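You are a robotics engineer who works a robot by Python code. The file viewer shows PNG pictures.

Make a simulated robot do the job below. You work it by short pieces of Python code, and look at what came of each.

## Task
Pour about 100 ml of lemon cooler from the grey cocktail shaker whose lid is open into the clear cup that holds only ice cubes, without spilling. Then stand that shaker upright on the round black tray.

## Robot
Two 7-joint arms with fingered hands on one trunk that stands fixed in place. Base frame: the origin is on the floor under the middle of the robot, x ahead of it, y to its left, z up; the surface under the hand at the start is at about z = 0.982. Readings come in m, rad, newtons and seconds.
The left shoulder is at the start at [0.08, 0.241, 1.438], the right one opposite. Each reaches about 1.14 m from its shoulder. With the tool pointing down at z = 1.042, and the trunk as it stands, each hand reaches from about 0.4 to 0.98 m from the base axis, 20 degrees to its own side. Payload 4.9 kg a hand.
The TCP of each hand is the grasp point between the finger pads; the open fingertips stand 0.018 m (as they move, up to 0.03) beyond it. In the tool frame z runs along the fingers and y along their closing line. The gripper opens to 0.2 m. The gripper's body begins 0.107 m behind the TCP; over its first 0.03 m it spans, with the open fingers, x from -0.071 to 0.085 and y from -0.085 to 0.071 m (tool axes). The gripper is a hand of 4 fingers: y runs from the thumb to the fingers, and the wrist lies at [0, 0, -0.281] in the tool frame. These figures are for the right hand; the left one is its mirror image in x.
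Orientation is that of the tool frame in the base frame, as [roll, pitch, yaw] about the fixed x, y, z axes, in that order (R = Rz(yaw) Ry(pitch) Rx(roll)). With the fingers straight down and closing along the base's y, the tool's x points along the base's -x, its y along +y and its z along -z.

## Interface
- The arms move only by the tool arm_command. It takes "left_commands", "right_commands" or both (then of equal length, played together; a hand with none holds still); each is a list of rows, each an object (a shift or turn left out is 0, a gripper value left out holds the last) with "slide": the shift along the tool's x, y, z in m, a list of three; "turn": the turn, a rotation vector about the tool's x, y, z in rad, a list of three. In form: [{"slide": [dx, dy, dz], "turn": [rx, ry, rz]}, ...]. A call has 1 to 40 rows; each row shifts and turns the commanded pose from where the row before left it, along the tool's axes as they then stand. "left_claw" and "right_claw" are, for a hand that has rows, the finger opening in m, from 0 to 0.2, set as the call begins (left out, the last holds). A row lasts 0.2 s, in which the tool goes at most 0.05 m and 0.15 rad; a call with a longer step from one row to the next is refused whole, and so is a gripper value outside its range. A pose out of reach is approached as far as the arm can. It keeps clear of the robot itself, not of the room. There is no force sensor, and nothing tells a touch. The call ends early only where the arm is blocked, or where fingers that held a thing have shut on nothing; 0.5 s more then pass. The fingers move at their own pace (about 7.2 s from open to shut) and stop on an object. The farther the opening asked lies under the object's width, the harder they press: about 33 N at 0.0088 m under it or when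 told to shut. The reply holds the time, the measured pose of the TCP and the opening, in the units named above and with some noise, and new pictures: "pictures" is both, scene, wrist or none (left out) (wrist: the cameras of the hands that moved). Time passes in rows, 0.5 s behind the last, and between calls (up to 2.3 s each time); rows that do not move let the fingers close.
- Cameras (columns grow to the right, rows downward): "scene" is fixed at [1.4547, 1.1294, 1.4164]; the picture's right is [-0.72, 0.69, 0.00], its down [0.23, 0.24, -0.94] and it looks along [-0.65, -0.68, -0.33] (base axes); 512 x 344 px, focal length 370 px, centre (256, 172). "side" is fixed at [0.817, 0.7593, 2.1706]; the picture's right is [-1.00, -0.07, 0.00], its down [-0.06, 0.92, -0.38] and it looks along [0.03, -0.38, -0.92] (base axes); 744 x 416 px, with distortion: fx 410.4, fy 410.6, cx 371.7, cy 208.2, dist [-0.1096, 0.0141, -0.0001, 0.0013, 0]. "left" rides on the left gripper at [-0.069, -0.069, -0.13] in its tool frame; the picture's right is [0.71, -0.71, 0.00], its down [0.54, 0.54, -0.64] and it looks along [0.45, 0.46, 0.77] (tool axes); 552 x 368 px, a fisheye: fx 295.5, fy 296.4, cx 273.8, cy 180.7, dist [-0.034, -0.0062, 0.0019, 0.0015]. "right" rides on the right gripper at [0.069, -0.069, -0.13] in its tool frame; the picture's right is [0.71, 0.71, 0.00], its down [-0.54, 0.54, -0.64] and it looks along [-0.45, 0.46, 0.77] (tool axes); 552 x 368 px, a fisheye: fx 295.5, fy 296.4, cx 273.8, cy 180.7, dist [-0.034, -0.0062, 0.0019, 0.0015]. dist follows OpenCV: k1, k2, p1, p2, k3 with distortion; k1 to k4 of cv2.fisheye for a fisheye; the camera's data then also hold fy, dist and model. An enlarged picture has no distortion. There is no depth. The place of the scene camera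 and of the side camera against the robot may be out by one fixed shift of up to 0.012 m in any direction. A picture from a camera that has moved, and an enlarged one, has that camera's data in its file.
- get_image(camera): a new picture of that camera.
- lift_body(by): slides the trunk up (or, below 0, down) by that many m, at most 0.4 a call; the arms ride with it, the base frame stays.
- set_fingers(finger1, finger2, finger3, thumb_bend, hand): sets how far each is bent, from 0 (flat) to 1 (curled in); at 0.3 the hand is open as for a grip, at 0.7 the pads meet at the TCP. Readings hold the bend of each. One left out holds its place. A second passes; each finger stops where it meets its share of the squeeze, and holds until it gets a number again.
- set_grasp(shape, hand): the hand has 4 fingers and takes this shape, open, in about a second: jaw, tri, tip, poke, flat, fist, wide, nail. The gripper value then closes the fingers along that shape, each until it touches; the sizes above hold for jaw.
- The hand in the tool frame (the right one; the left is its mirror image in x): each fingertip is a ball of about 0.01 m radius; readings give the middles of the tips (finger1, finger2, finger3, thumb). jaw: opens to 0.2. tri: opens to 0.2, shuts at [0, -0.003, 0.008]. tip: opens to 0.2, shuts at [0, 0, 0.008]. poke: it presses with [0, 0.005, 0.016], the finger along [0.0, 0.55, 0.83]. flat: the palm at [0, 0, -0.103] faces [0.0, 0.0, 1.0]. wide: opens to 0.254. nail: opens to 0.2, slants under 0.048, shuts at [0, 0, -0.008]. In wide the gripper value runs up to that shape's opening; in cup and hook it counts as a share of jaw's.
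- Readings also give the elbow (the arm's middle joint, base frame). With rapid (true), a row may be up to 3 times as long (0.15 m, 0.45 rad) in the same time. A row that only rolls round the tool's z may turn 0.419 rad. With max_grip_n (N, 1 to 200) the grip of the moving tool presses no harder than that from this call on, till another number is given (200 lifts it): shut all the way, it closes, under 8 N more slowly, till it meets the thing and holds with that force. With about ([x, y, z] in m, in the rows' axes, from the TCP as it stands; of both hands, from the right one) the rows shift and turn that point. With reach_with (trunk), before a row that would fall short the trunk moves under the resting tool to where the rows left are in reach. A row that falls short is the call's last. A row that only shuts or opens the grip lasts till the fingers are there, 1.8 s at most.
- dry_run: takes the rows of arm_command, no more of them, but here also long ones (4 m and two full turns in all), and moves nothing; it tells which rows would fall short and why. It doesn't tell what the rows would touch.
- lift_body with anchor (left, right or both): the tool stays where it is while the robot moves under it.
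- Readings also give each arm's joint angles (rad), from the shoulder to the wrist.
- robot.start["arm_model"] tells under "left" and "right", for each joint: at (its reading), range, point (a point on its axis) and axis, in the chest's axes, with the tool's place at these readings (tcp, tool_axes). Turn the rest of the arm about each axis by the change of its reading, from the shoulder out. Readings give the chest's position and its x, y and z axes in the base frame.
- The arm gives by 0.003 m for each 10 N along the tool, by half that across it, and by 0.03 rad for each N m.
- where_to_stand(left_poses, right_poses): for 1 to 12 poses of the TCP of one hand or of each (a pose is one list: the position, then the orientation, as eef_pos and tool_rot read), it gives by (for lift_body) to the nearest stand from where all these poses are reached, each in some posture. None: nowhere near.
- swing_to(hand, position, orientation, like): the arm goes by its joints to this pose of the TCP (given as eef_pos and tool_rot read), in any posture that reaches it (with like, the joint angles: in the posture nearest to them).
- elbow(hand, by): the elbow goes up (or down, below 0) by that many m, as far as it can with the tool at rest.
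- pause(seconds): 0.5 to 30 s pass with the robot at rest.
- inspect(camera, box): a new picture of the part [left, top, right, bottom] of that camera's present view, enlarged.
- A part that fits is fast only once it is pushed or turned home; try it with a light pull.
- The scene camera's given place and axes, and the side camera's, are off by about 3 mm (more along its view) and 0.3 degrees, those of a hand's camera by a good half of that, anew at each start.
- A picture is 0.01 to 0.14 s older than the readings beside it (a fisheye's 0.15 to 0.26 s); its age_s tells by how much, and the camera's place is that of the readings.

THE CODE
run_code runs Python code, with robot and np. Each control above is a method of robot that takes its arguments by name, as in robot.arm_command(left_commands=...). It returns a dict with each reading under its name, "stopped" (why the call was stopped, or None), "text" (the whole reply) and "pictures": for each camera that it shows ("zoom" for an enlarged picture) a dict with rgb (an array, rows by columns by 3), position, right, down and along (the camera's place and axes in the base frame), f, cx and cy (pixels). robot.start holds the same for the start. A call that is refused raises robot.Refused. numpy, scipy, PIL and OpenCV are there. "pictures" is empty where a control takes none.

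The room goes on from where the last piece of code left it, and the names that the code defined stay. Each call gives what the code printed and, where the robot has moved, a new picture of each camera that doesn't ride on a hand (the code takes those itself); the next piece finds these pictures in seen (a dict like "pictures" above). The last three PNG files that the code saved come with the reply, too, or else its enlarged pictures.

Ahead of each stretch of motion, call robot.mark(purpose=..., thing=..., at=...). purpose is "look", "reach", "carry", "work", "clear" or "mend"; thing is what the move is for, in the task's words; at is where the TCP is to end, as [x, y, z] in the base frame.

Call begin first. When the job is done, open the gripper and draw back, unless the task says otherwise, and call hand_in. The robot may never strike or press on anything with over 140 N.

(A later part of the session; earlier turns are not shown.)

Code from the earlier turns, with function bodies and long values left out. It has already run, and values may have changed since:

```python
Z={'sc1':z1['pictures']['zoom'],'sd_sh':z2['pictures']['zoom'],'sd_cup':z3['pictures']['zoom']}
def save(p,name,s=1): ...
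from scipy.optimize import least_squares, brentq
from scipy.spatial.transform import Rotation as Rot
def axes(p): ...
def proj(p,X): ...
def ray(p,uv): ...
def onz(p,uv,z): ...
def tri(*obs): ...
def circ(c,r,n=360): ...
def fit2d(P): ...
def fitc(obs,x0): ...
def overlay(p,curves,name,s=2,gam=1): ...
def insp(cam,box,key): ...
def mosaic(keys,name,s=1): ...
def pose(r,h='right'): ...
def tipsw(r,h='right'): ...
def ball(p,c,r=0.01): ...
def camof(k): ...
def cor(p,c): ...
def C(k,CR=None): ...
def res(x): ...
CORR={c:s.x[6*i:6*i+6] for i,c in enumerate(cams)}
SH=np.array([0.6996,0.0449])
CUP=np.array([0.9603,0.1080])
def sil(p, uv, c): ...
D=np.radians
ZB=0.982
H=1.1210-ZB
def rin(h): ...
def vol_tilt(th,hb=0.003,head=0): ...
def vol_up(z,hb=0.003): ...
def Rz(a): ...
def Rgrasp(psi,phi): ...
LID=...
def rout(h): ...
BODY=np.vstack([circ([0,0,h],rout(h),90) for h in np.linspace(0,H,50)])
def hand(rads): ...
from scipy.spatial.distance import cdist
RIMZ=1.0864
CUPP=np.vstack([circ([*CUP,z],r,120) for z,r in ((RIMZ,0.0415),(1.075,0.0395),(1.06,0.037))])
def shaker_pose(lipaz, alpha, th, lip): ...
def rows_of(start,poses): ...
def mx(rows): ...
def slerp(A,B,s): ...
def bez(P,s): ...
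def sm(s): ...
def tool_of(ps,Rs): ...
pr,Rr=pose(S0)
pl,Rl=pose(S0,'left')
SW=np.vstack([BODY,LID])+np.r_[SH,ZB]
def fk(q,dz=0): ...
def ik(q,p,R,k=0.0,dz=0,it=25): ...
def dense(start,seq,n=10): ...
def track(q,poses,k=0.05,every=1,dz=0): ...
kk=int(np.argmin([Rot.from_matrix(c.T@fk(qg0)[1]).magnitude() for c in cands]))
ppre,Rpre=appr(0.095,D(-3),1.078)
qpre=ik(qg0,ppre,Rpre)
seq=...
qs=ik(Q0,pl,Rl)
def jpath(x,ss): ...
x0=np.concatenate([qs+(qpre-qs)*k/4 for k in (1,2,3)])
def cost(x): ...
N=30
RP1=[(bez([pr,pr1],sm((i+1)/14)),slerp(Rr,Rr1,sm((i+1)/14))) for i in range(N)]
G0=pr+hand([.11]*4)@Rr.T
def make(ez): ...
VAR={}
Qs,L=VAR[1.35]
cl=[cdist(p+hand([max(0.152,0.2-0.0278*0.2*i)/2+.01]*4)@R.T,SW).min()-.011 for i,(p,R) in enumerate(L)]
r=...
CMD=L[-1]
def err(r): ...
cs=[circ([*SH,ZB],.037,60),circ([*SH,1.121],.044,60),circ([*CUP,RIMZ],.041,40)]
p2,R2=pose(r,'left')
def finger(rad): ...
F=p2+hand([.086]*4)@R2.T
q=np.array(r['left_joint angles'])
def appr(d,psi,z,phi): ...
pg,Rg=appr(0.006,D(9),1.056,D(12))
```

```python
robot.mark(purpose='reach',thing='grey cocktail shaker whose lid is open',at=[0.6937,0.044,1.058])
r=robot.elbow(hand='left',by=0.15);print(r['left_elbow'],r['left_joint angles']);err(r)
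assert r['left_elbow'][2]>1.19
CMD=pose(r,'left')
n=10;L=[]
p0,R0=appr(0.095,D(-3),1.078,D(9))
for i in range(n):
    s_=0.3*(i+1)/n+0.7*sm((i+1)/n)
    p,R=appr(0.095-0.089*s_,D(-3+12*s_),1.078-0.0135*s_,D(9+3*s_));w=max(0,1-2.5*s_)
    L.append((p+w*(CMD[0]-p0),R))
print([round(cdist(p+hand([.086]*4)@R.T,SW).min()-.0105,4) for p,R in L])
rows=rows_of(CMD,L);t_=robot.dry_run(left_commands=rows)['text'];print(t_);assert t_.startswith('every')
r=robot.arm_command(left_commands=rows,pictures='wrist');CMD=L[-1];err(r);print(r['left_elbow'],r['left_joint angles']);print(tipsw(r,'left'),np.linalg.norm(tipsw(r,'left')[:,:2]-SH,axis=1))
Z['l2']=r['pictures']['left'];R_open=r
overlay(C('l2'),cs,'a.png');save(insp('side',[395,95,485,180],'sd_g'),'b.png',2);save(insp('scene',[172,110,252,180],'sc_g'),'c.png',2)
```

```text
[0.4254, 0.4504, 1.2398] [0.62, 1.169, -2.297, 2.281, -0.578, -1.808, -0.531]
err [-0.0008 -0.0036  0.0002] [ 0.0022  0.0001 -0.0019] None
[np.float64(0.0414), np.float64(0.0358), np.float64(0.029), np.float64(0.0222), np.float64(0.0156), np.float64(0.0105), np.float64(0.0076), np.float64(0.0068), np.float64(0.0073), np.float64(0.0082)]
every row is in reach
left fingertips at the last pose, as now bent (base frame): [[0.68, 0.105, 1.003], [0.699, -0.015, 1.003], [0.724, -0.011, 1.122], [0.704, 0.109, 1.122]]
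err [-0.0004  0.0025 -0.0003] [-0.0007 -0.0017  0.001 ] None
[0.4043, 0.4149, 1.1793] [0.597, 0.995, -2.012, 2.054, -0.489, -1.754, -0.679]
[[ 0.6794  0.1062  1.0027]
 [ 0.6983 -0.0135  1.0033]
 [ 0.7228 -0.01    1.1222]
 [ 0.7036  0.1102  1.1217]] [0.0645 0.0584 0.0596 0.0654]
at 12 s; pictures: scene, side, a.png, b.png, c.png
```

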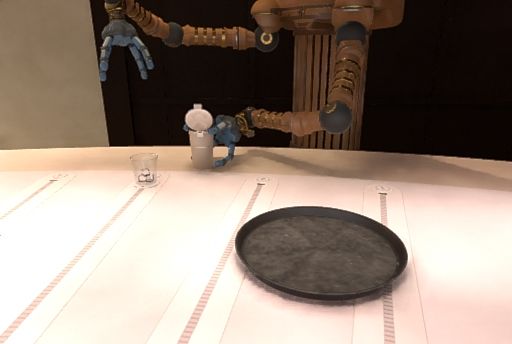

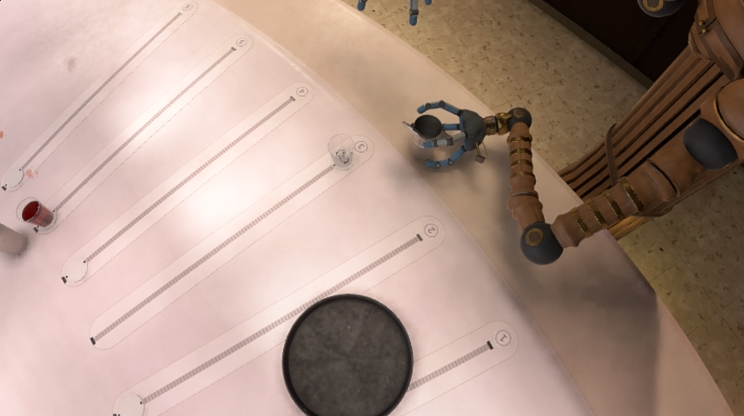

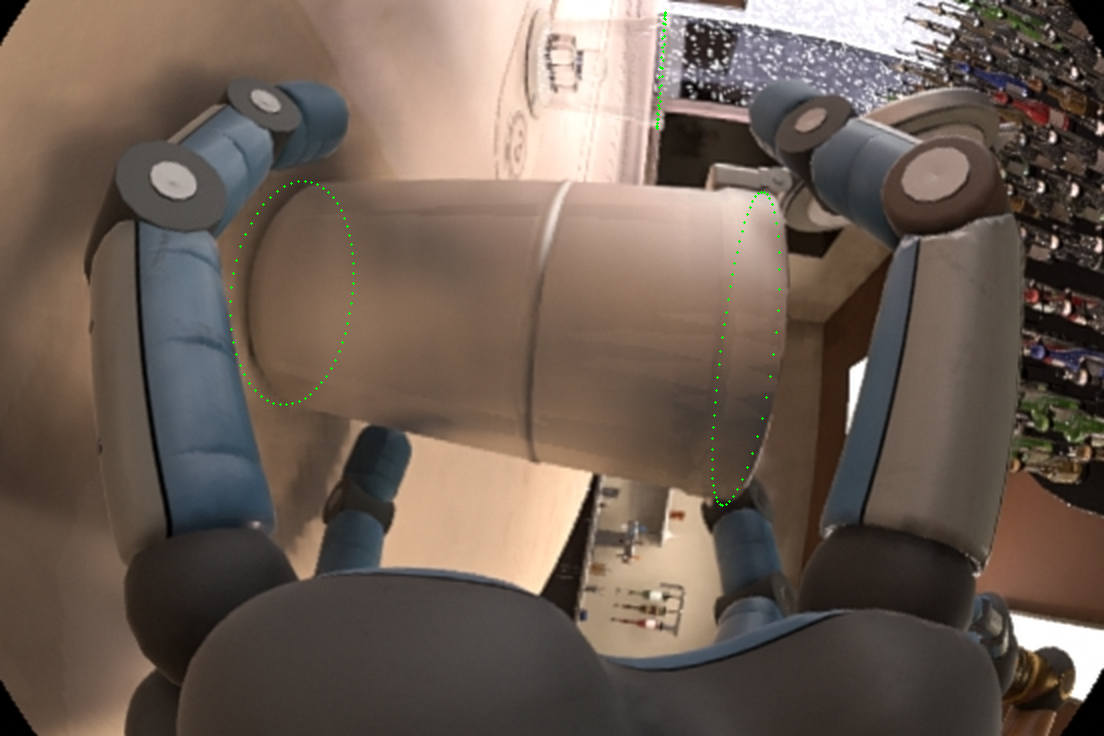

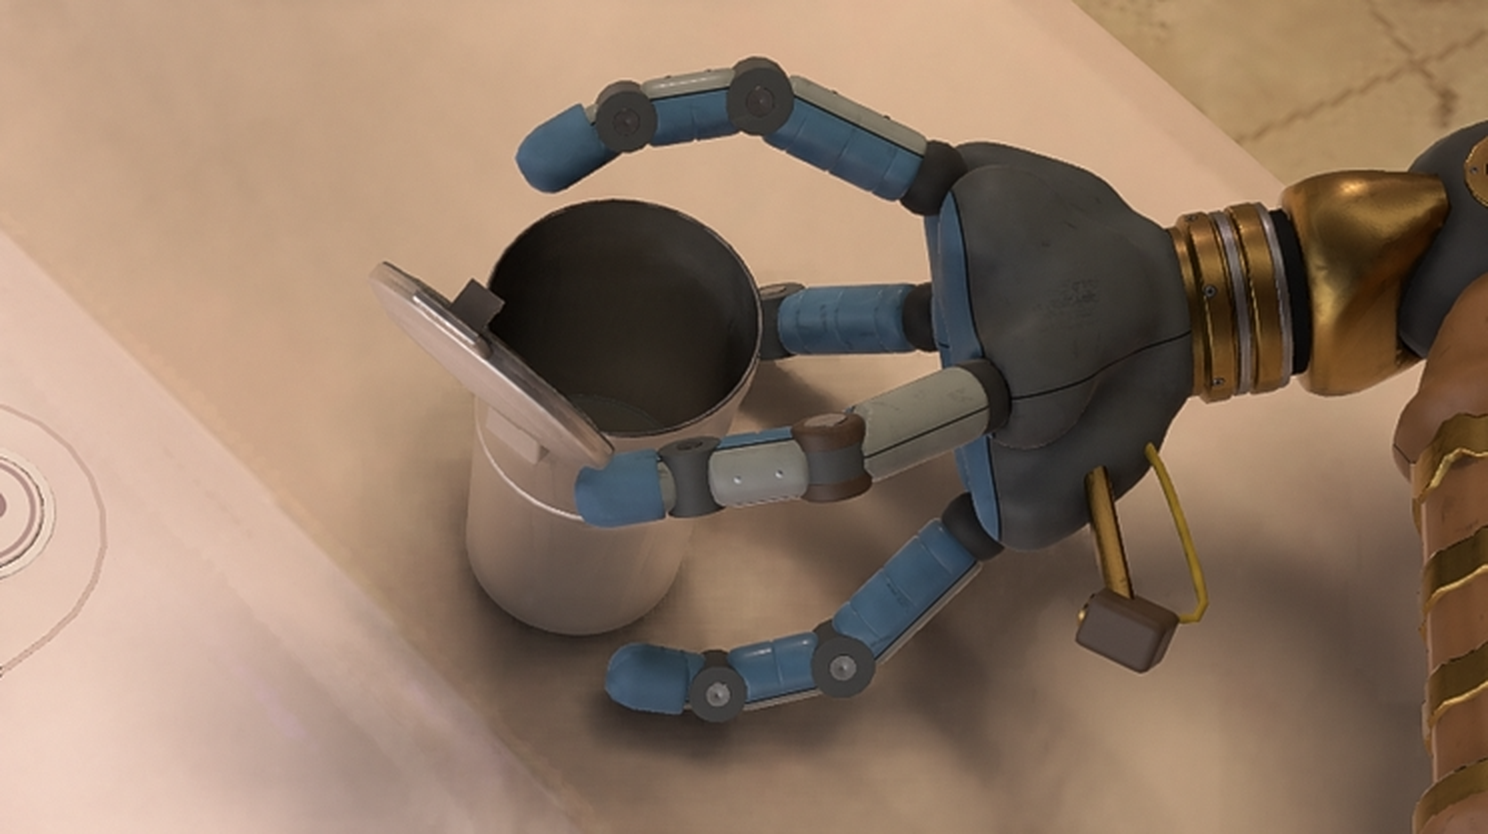

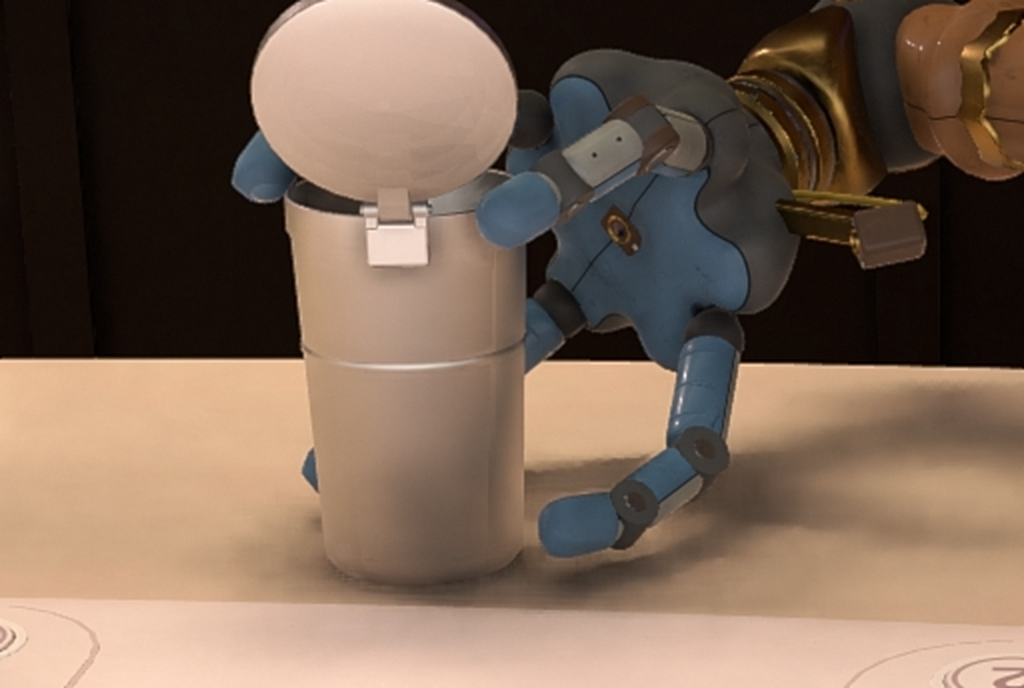

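```python
CMD=pose(r,'left');dv=np.array([0.0005,-0.0028,-0.005])
L=[(CMD[0]+dv*s_,CMD[1]) for s_ in (0.45,0.8,1,1,1,1,1,1,1)]
r=robot.arm_command(left_commands=rows_of(CMD,L),left_claw=0.0,max_grip_n=25,pictures='wrist');CMD=L[-1];err(r);print(r['text'])
print(tipsw(r,'left'),np.linalg.norm(tipsw(r,'left')[:,:2]-SH,axis=1));R_grip=r
Z['l3']=r['pictures']['left']
overlay(C('l3'),cs,'a.png');insp('side',[395,95,485,180],'sd_g2');overlay(C('sd_g2'),cs,'b.png');insp('scene',[172,110,252,180],'sc_g2');overlay(C('sc_g2'),cs,'c.png')
```

```text
err [ 0.0001 -0.0016 -0.0001] [ 0.0005 -0.0013 -0.0006] None
clock: 14.6
left_eef_pos: [0.6939, 0.0421, 1.0591]
left_tool_rot: [-1.859, -0.765, -1.211]
left_grip_width: 0.1218
left_shape: jaw
left_bend: [0.47, 0.49, 0.46, 0.44]
left_fingertips: [[-0.0682, -0.0013, 0.0079], [0.0008, 0.0617, 0.0089], [0.0686, 0.0007, 0.008], [0.0003, -0.0755, 0.0087]]
left_joint angles: [0.588, 0.988, -2.012, 2.039, -0.494, -1.749, -0.674]
left_elbow: [0.4046, 0.4094, 1.1775]
right_eef_pos: [0.8202, -0.2539, 1.3185]
right_tool_rot: [2.917, 0.219, -2.698]
right_grip_width: 0.1999
right_shape: jaw
right_bend: [0.3, 0.3, 0.3, 0.3]
right_fingertips: [[0.1096, 0.0001, 0.0081], [0.0, 0.1093, 0.0083], [-0.1096, 0.0, 0.0076], [0.0004, -0.1096, 0.0074]]
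right_joint angles: [0.74, 1.574, -1.215, 1.333, 1.679, -1.665, -1.417]
right_elbow: [0.4345, -0.5152, 1.4542]
left joints allow a turn about the tool's z of: [3.316, -4.363]
trunk travel left (down, up): [-0.456, 0.384]
chest position: [0.0065, -0.0013, 1.438]
chest axes: [[1.0, -0.0001, -0.0051], [0.0001, 1.0, 0.0009], [0.0051, -0.0009, 1.0]]
[[ 0.6843  0.0903  1.0111]
 [ 0.7007 -0.0016  1.0152]
 [ 0.719  -0.0035  1.1045]
 [ 0.7048  0.0977  1.1097]] [0.0479 0.0465 0.0522 0.0531]
at 15 s; pictures: scene, side, a.png, b.png, c.png
```

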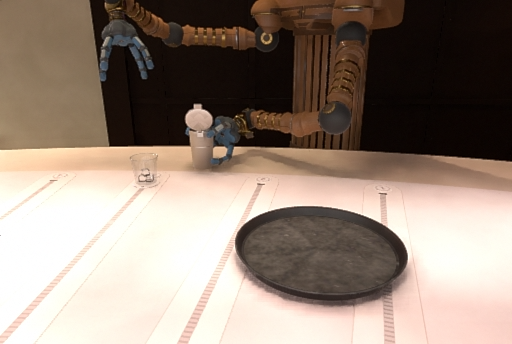

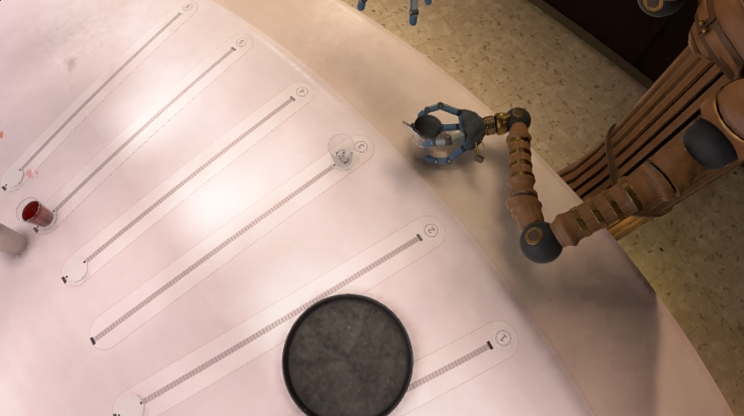

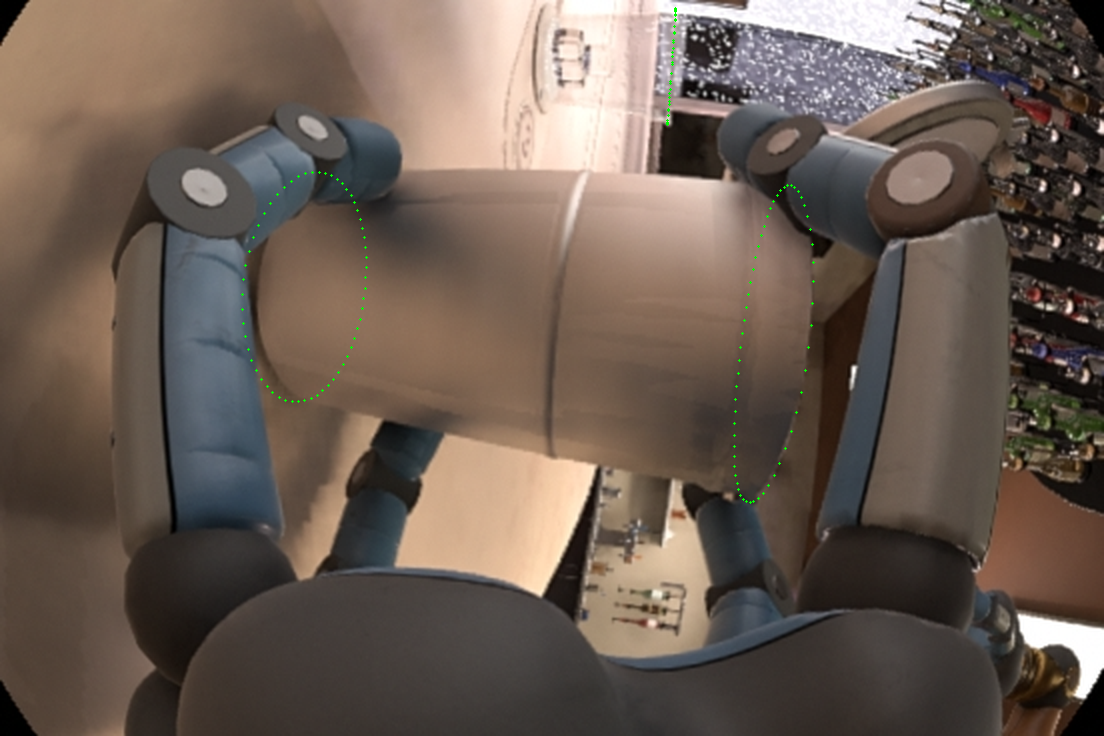

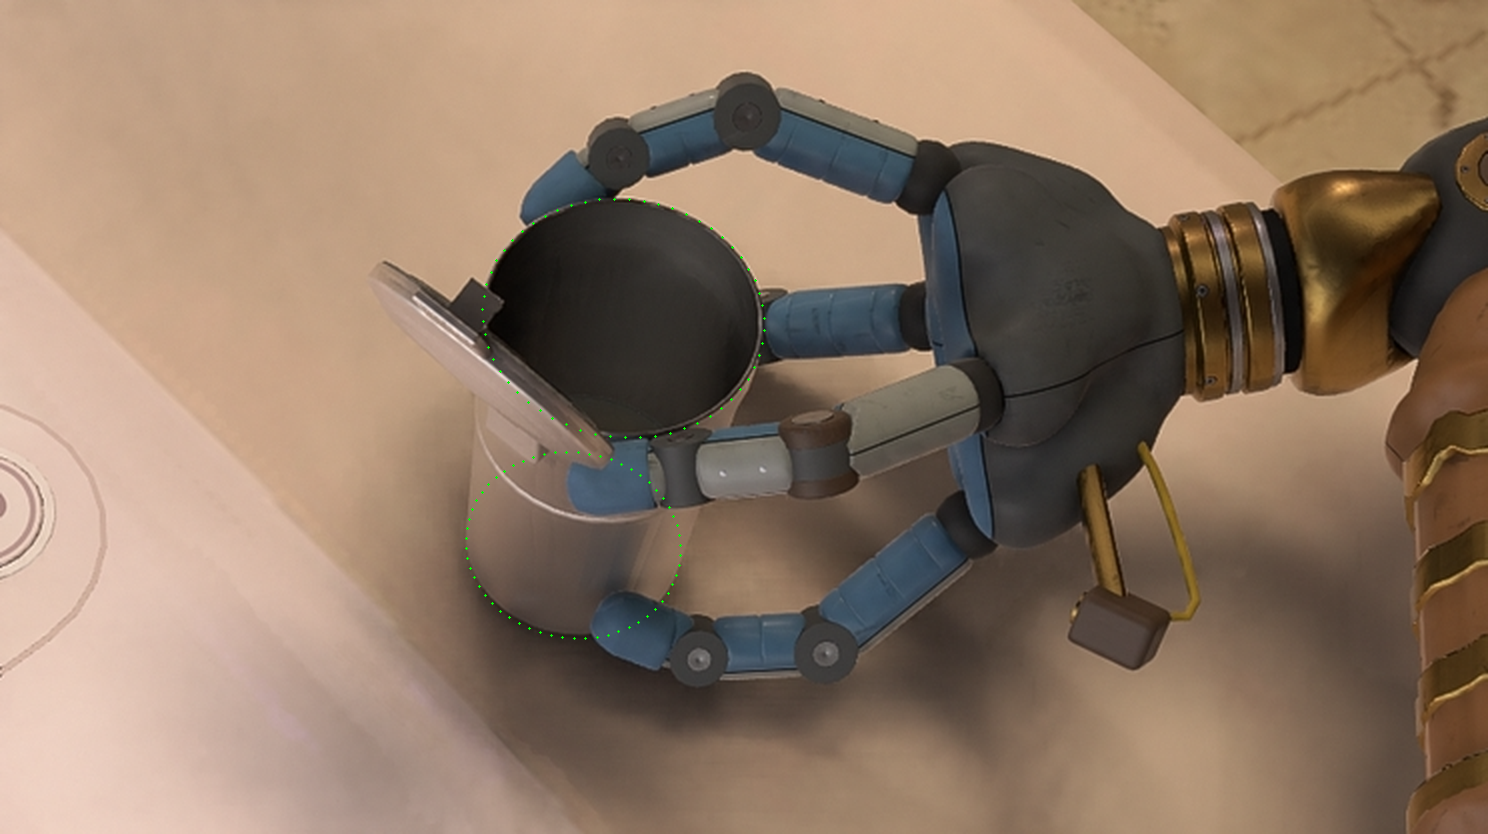

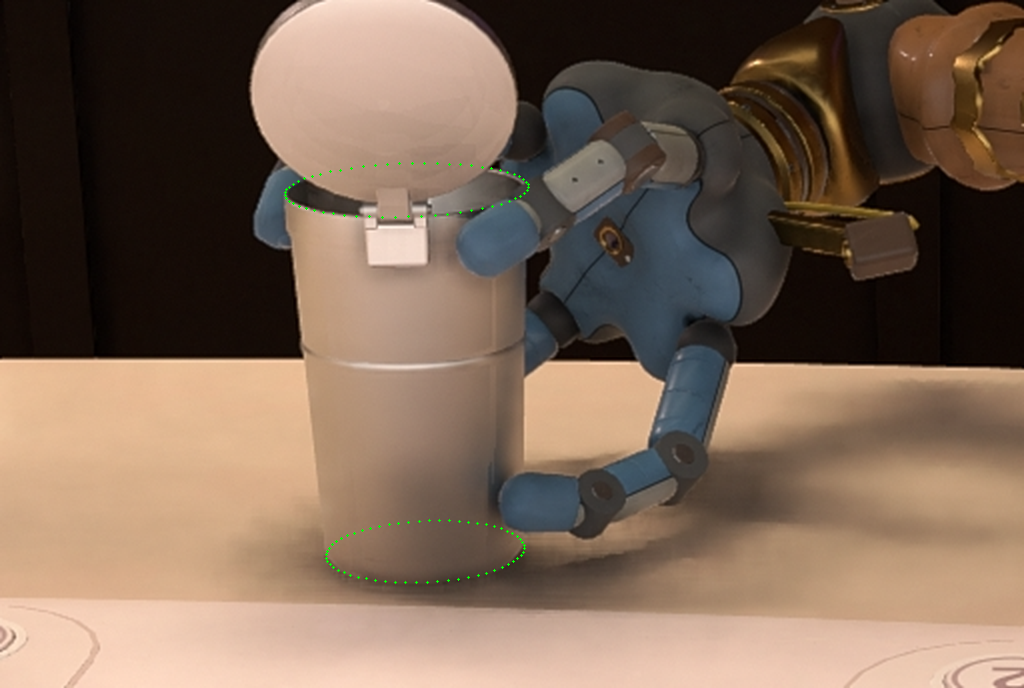

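```python
pG,RG=pose(r,'left');HP,HR=pG-np.r_[SH,ZB],RG
insp('left',[115,30,515,270],'l_ref');insp('right',[225,125,305,205],'r_cup0');insp('scene',[115,140,175,195],'sc_cup0')
FS=HP+hand([.0682,.0617,.0686,.0755])@HR.T
for la in (-6,-10,-14,-18,-22):
    o=[]
    for th in (70,82):
        ps,Rs=shaker_pose(D(la),0,D(th),np.r_[CUP-[0.012,0],RIMZ+0.024])
        o+=[cdist(ps+LID@Rs.T,CUPP).min(),cdist(ps+BODY@Rs.T,CUPP).min(),cdist(ps+FS@Rs.T,CUPP).min()-.0105]
    print(la,np.array(o))
robot.mark(purpose='carry',thing='grey cocktail shaker whose lid is open',at=[0.88,0.155,1.135])
CMD=(pG,RG);L=[(pG+np.array([0.012*s_**2,0.006*s_**2,0.045*s_]),RG) for s_ in (0.1,0.35,0.65,0.9,1)]
r=robot.arm_command(left_commands=rows_of(CMD,L),pictures='wrist');CMD=L[-1];err(r);print(r['left_fingertips'],r['left_elbow'])
insp('left',[115,30,515,270],'l_now');mosaic(['l_ref','l_now'],'a.png',1.6)
save((np.abs(Z['l_ref']['rgb'].astype(int)-Z['l_now']['rgb'])*3).clip(0,255).astype(np.uint8),'b.png',2)
def shk(r):
    p,R=pose(r,'left');Rs=R@HR.T;return p-Rs@HP,Rs
def shcurves(ps,Rs): return [ps+c@Rs.T for c in (circ([0,0,0.002],.037,50),circ([0,0,H],.044,60),LID[:90:2])]
insp('scene',[165,85,255,175],'sc_t');overlay(C('sc_t'),shcurves(*shk(r)),'c.png')
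```

```text
-6 [0.0095 0.0139 0.029  0.0008 0.0208 0.0324]
-10 [0.0125 0.0139 0.0255 0.0046 0.0208 0.0289]
-14 [0.0161 0.0139 0.0221 0.0092 0.0208 0.0255]
-18 [0.0201 0.0139 0.0188 0.0138 0.0208 0.0223]
-22 [0.0244 0.0139 0.0158 0.0181 0.0208 0.0192]
err [ 0.0004  0.0005 -0.0011] [-0.0008  0.002  -0.0001] None
[[-0.0598, -0.0052, 0.0076], [0.0058, 0.0548, 0.0075], [0.0594, 0.0081, 0.0067], [0.0011, -0.0667, 0.0073]] [0.4088, 0.4228, 1.1916]
['l_ref', 'l_now'] [(552, 552, 3), (552, 552, 3)]
at 16 s; pictures: scene, side, a.png, b.png, c.png
```

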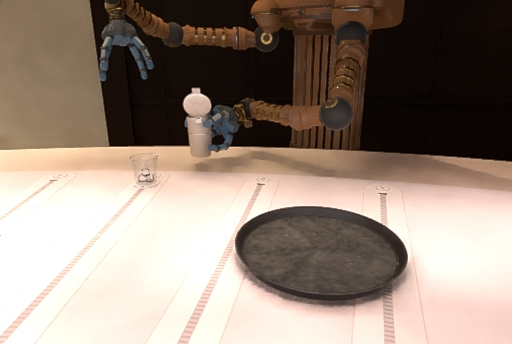

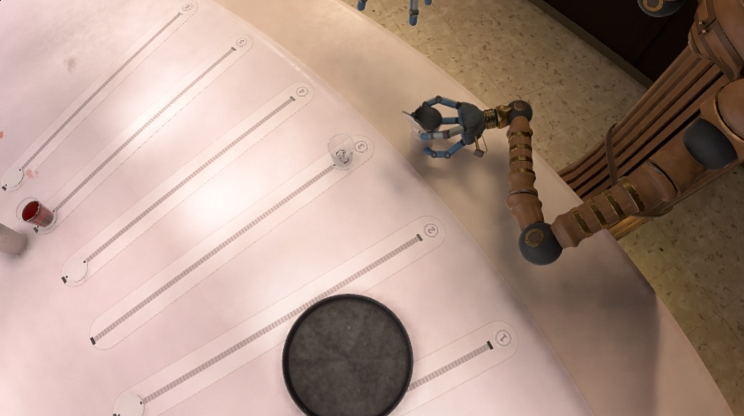

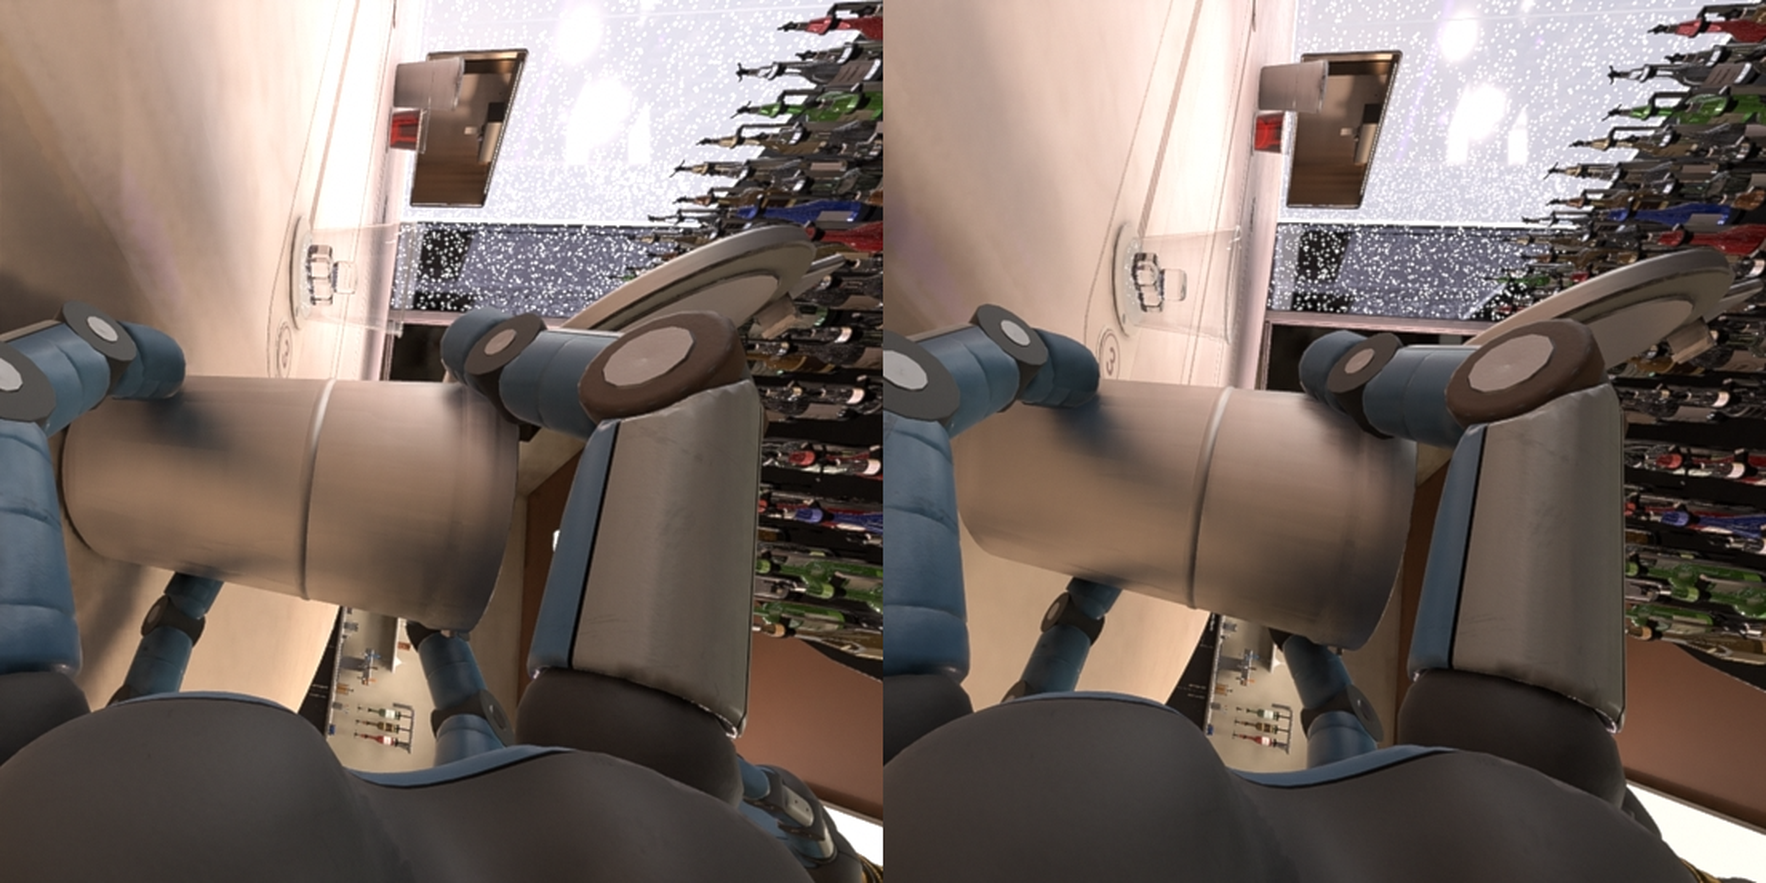

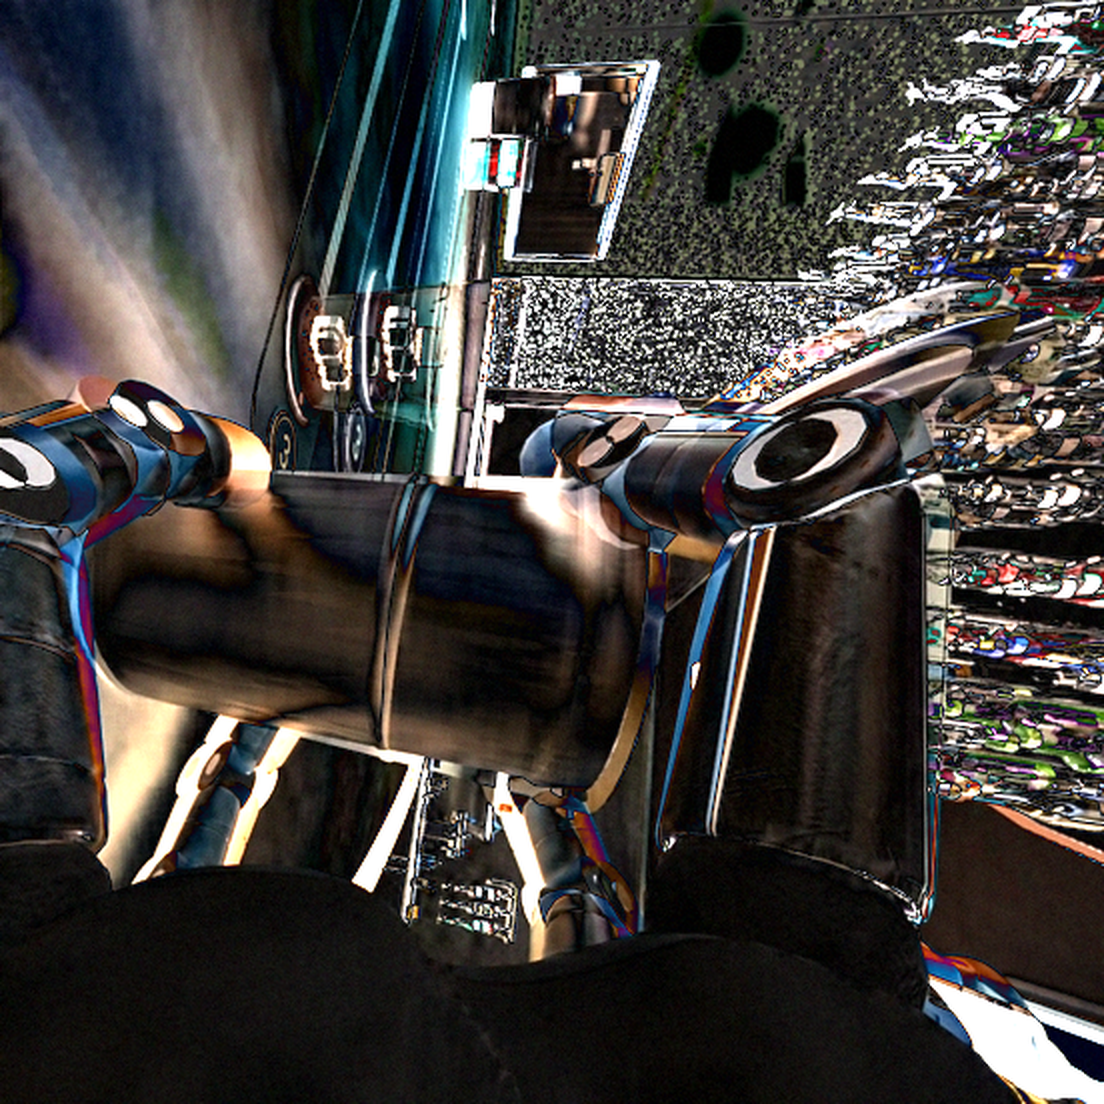

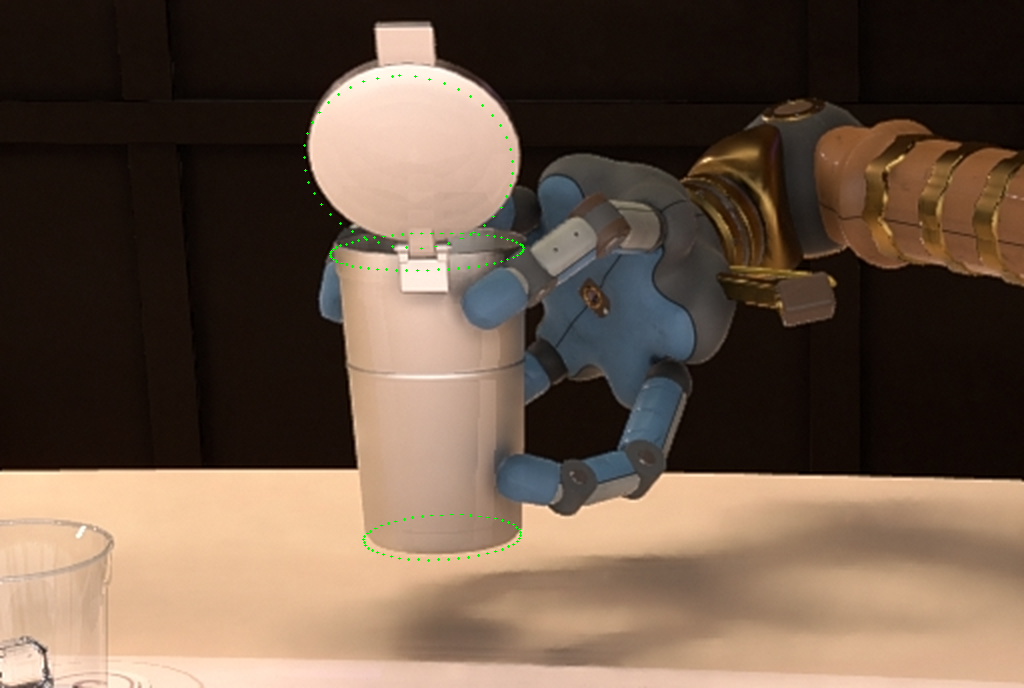

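```python
for i in range(2):
    r=robot.pause(seconds=0.7);print(r['clock'],r['left_fingertips'],r['left_grip_width'],r['left_bend'])
insp('left',[115,30,515,270],'l_now2')
save((np.abs(Z['l_now2']['rgb'].astype(int)-Z['l_now']['rgb'])*3).clip(0,255).astype(np.uint8),'b.png',2)
insp('side',[385,80,475,165],'sd_t');overlay(C('sd_t'),shcurves(*shk(r)),'c.png')
```

```text
16.8 [[-0.0598, -0.0052, 0.0076], [0.0058, 0.0548, 0.0075], [0.0589, 0.007, 0.0068], [0.0011, -0.0667, 0.0073]] 0.106 [0.51, 0.52, 0.5, 0.47]
17.5 [[-0.0598, -0.0052, 0.0076], [0.0051, 0.0552, 0.0064], [0.0589, 0.007, 0.0068], [0.0011, -0.0667, 0.0073]] 0.106 [0.51, 0.52, 0.5, 0.47]
at 17 s; pictures: scene, side, b.png, c.png
```

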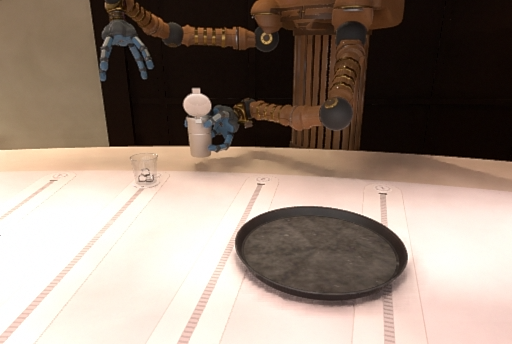

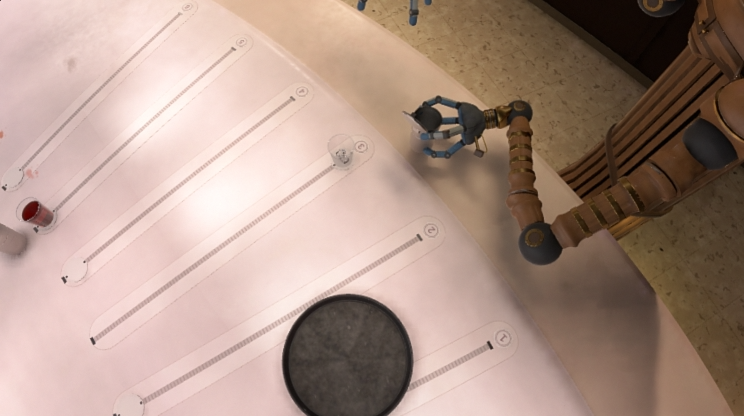

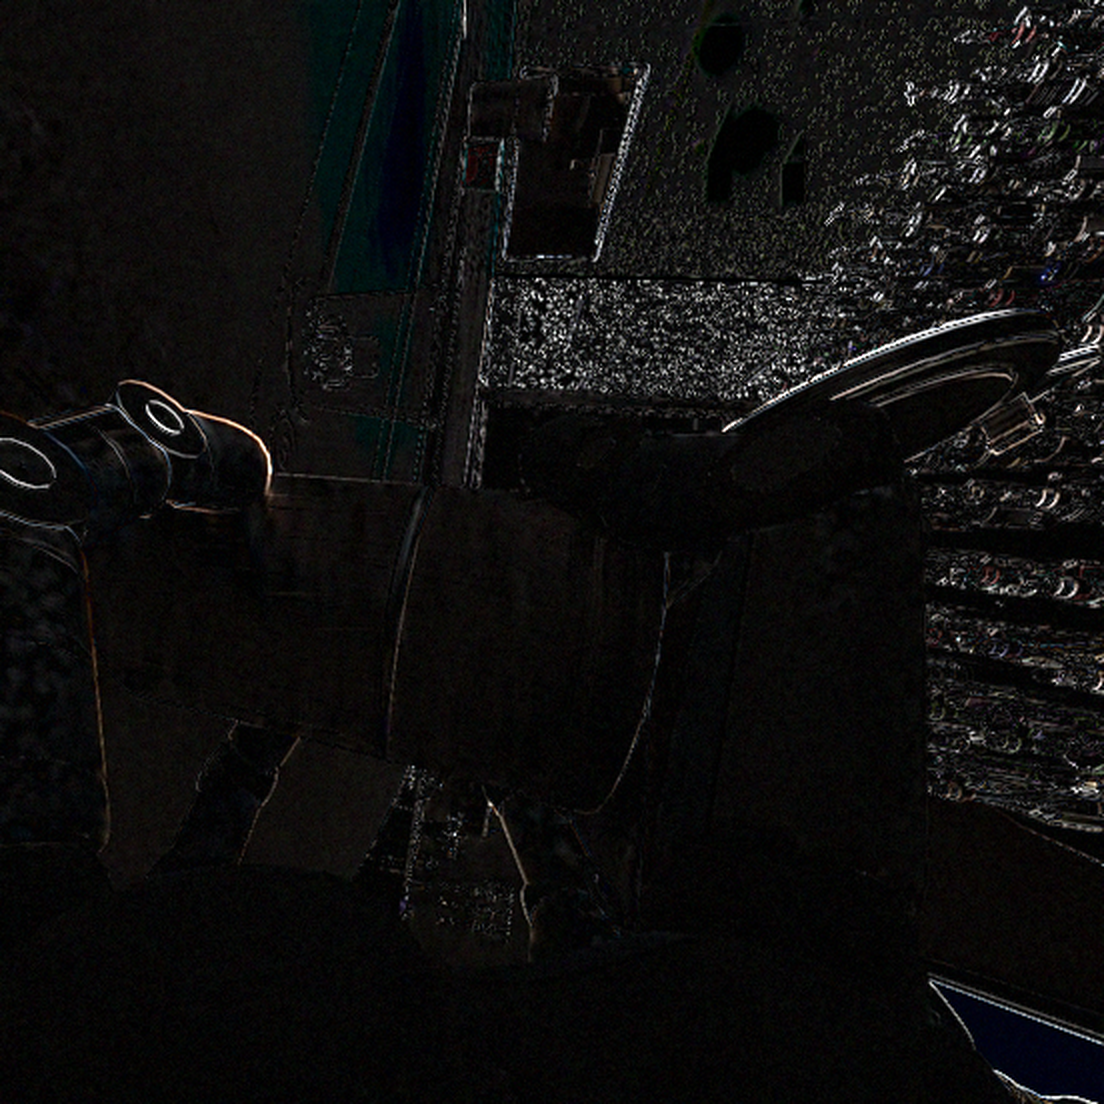

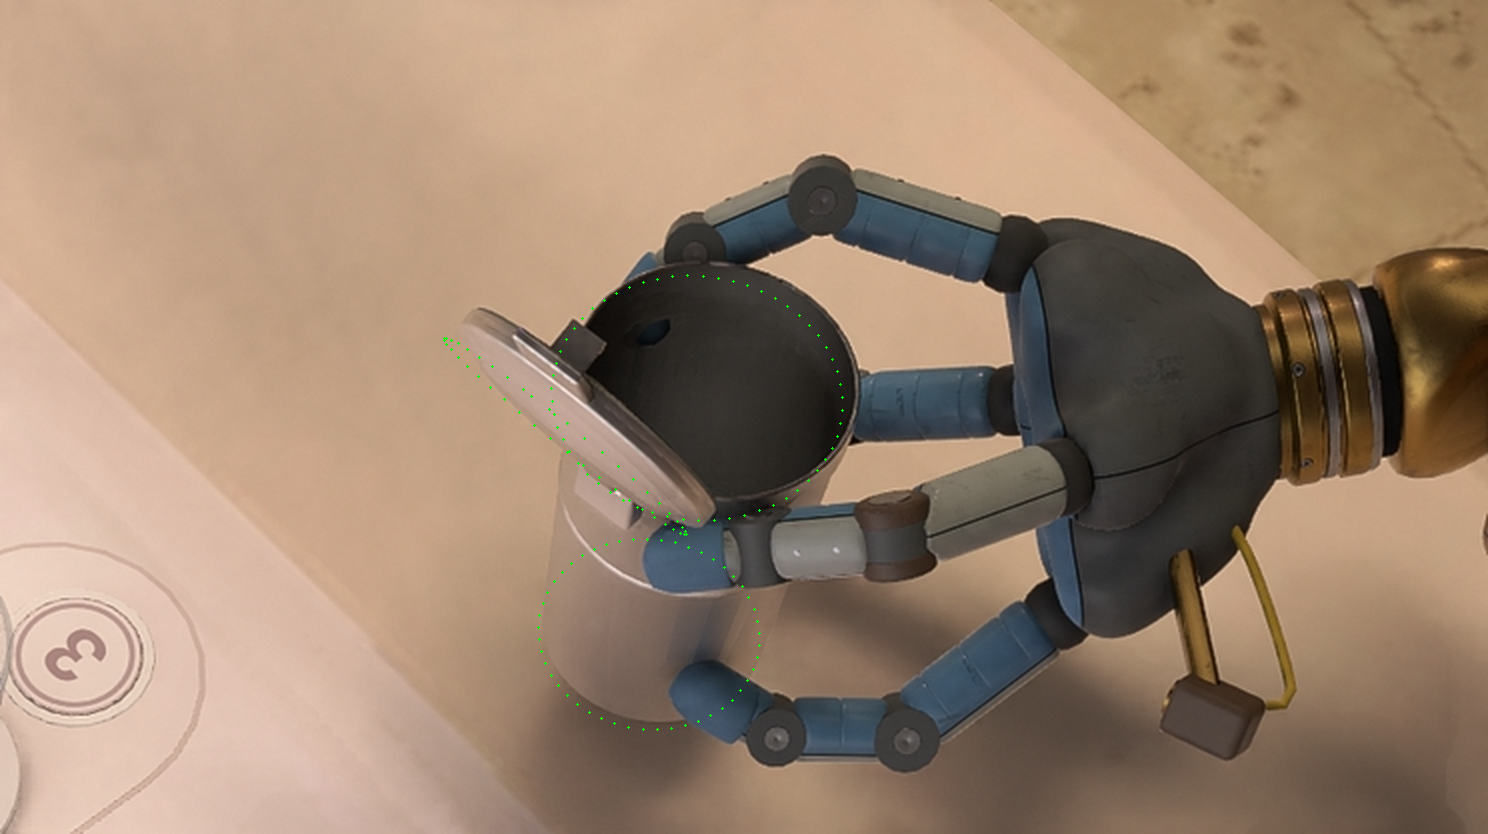

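```python
save(insp('right',[335,85,425,190],'r_t'),'a.png',2);save(insp('scene',[168,106,230,162],'sc_t'),'b.png',2);save(insp('side',[397,98,457,160],'sd_t'),'c.png',2)
```

```text
at 17 s; pictures: a.png, b.png, c.png
```

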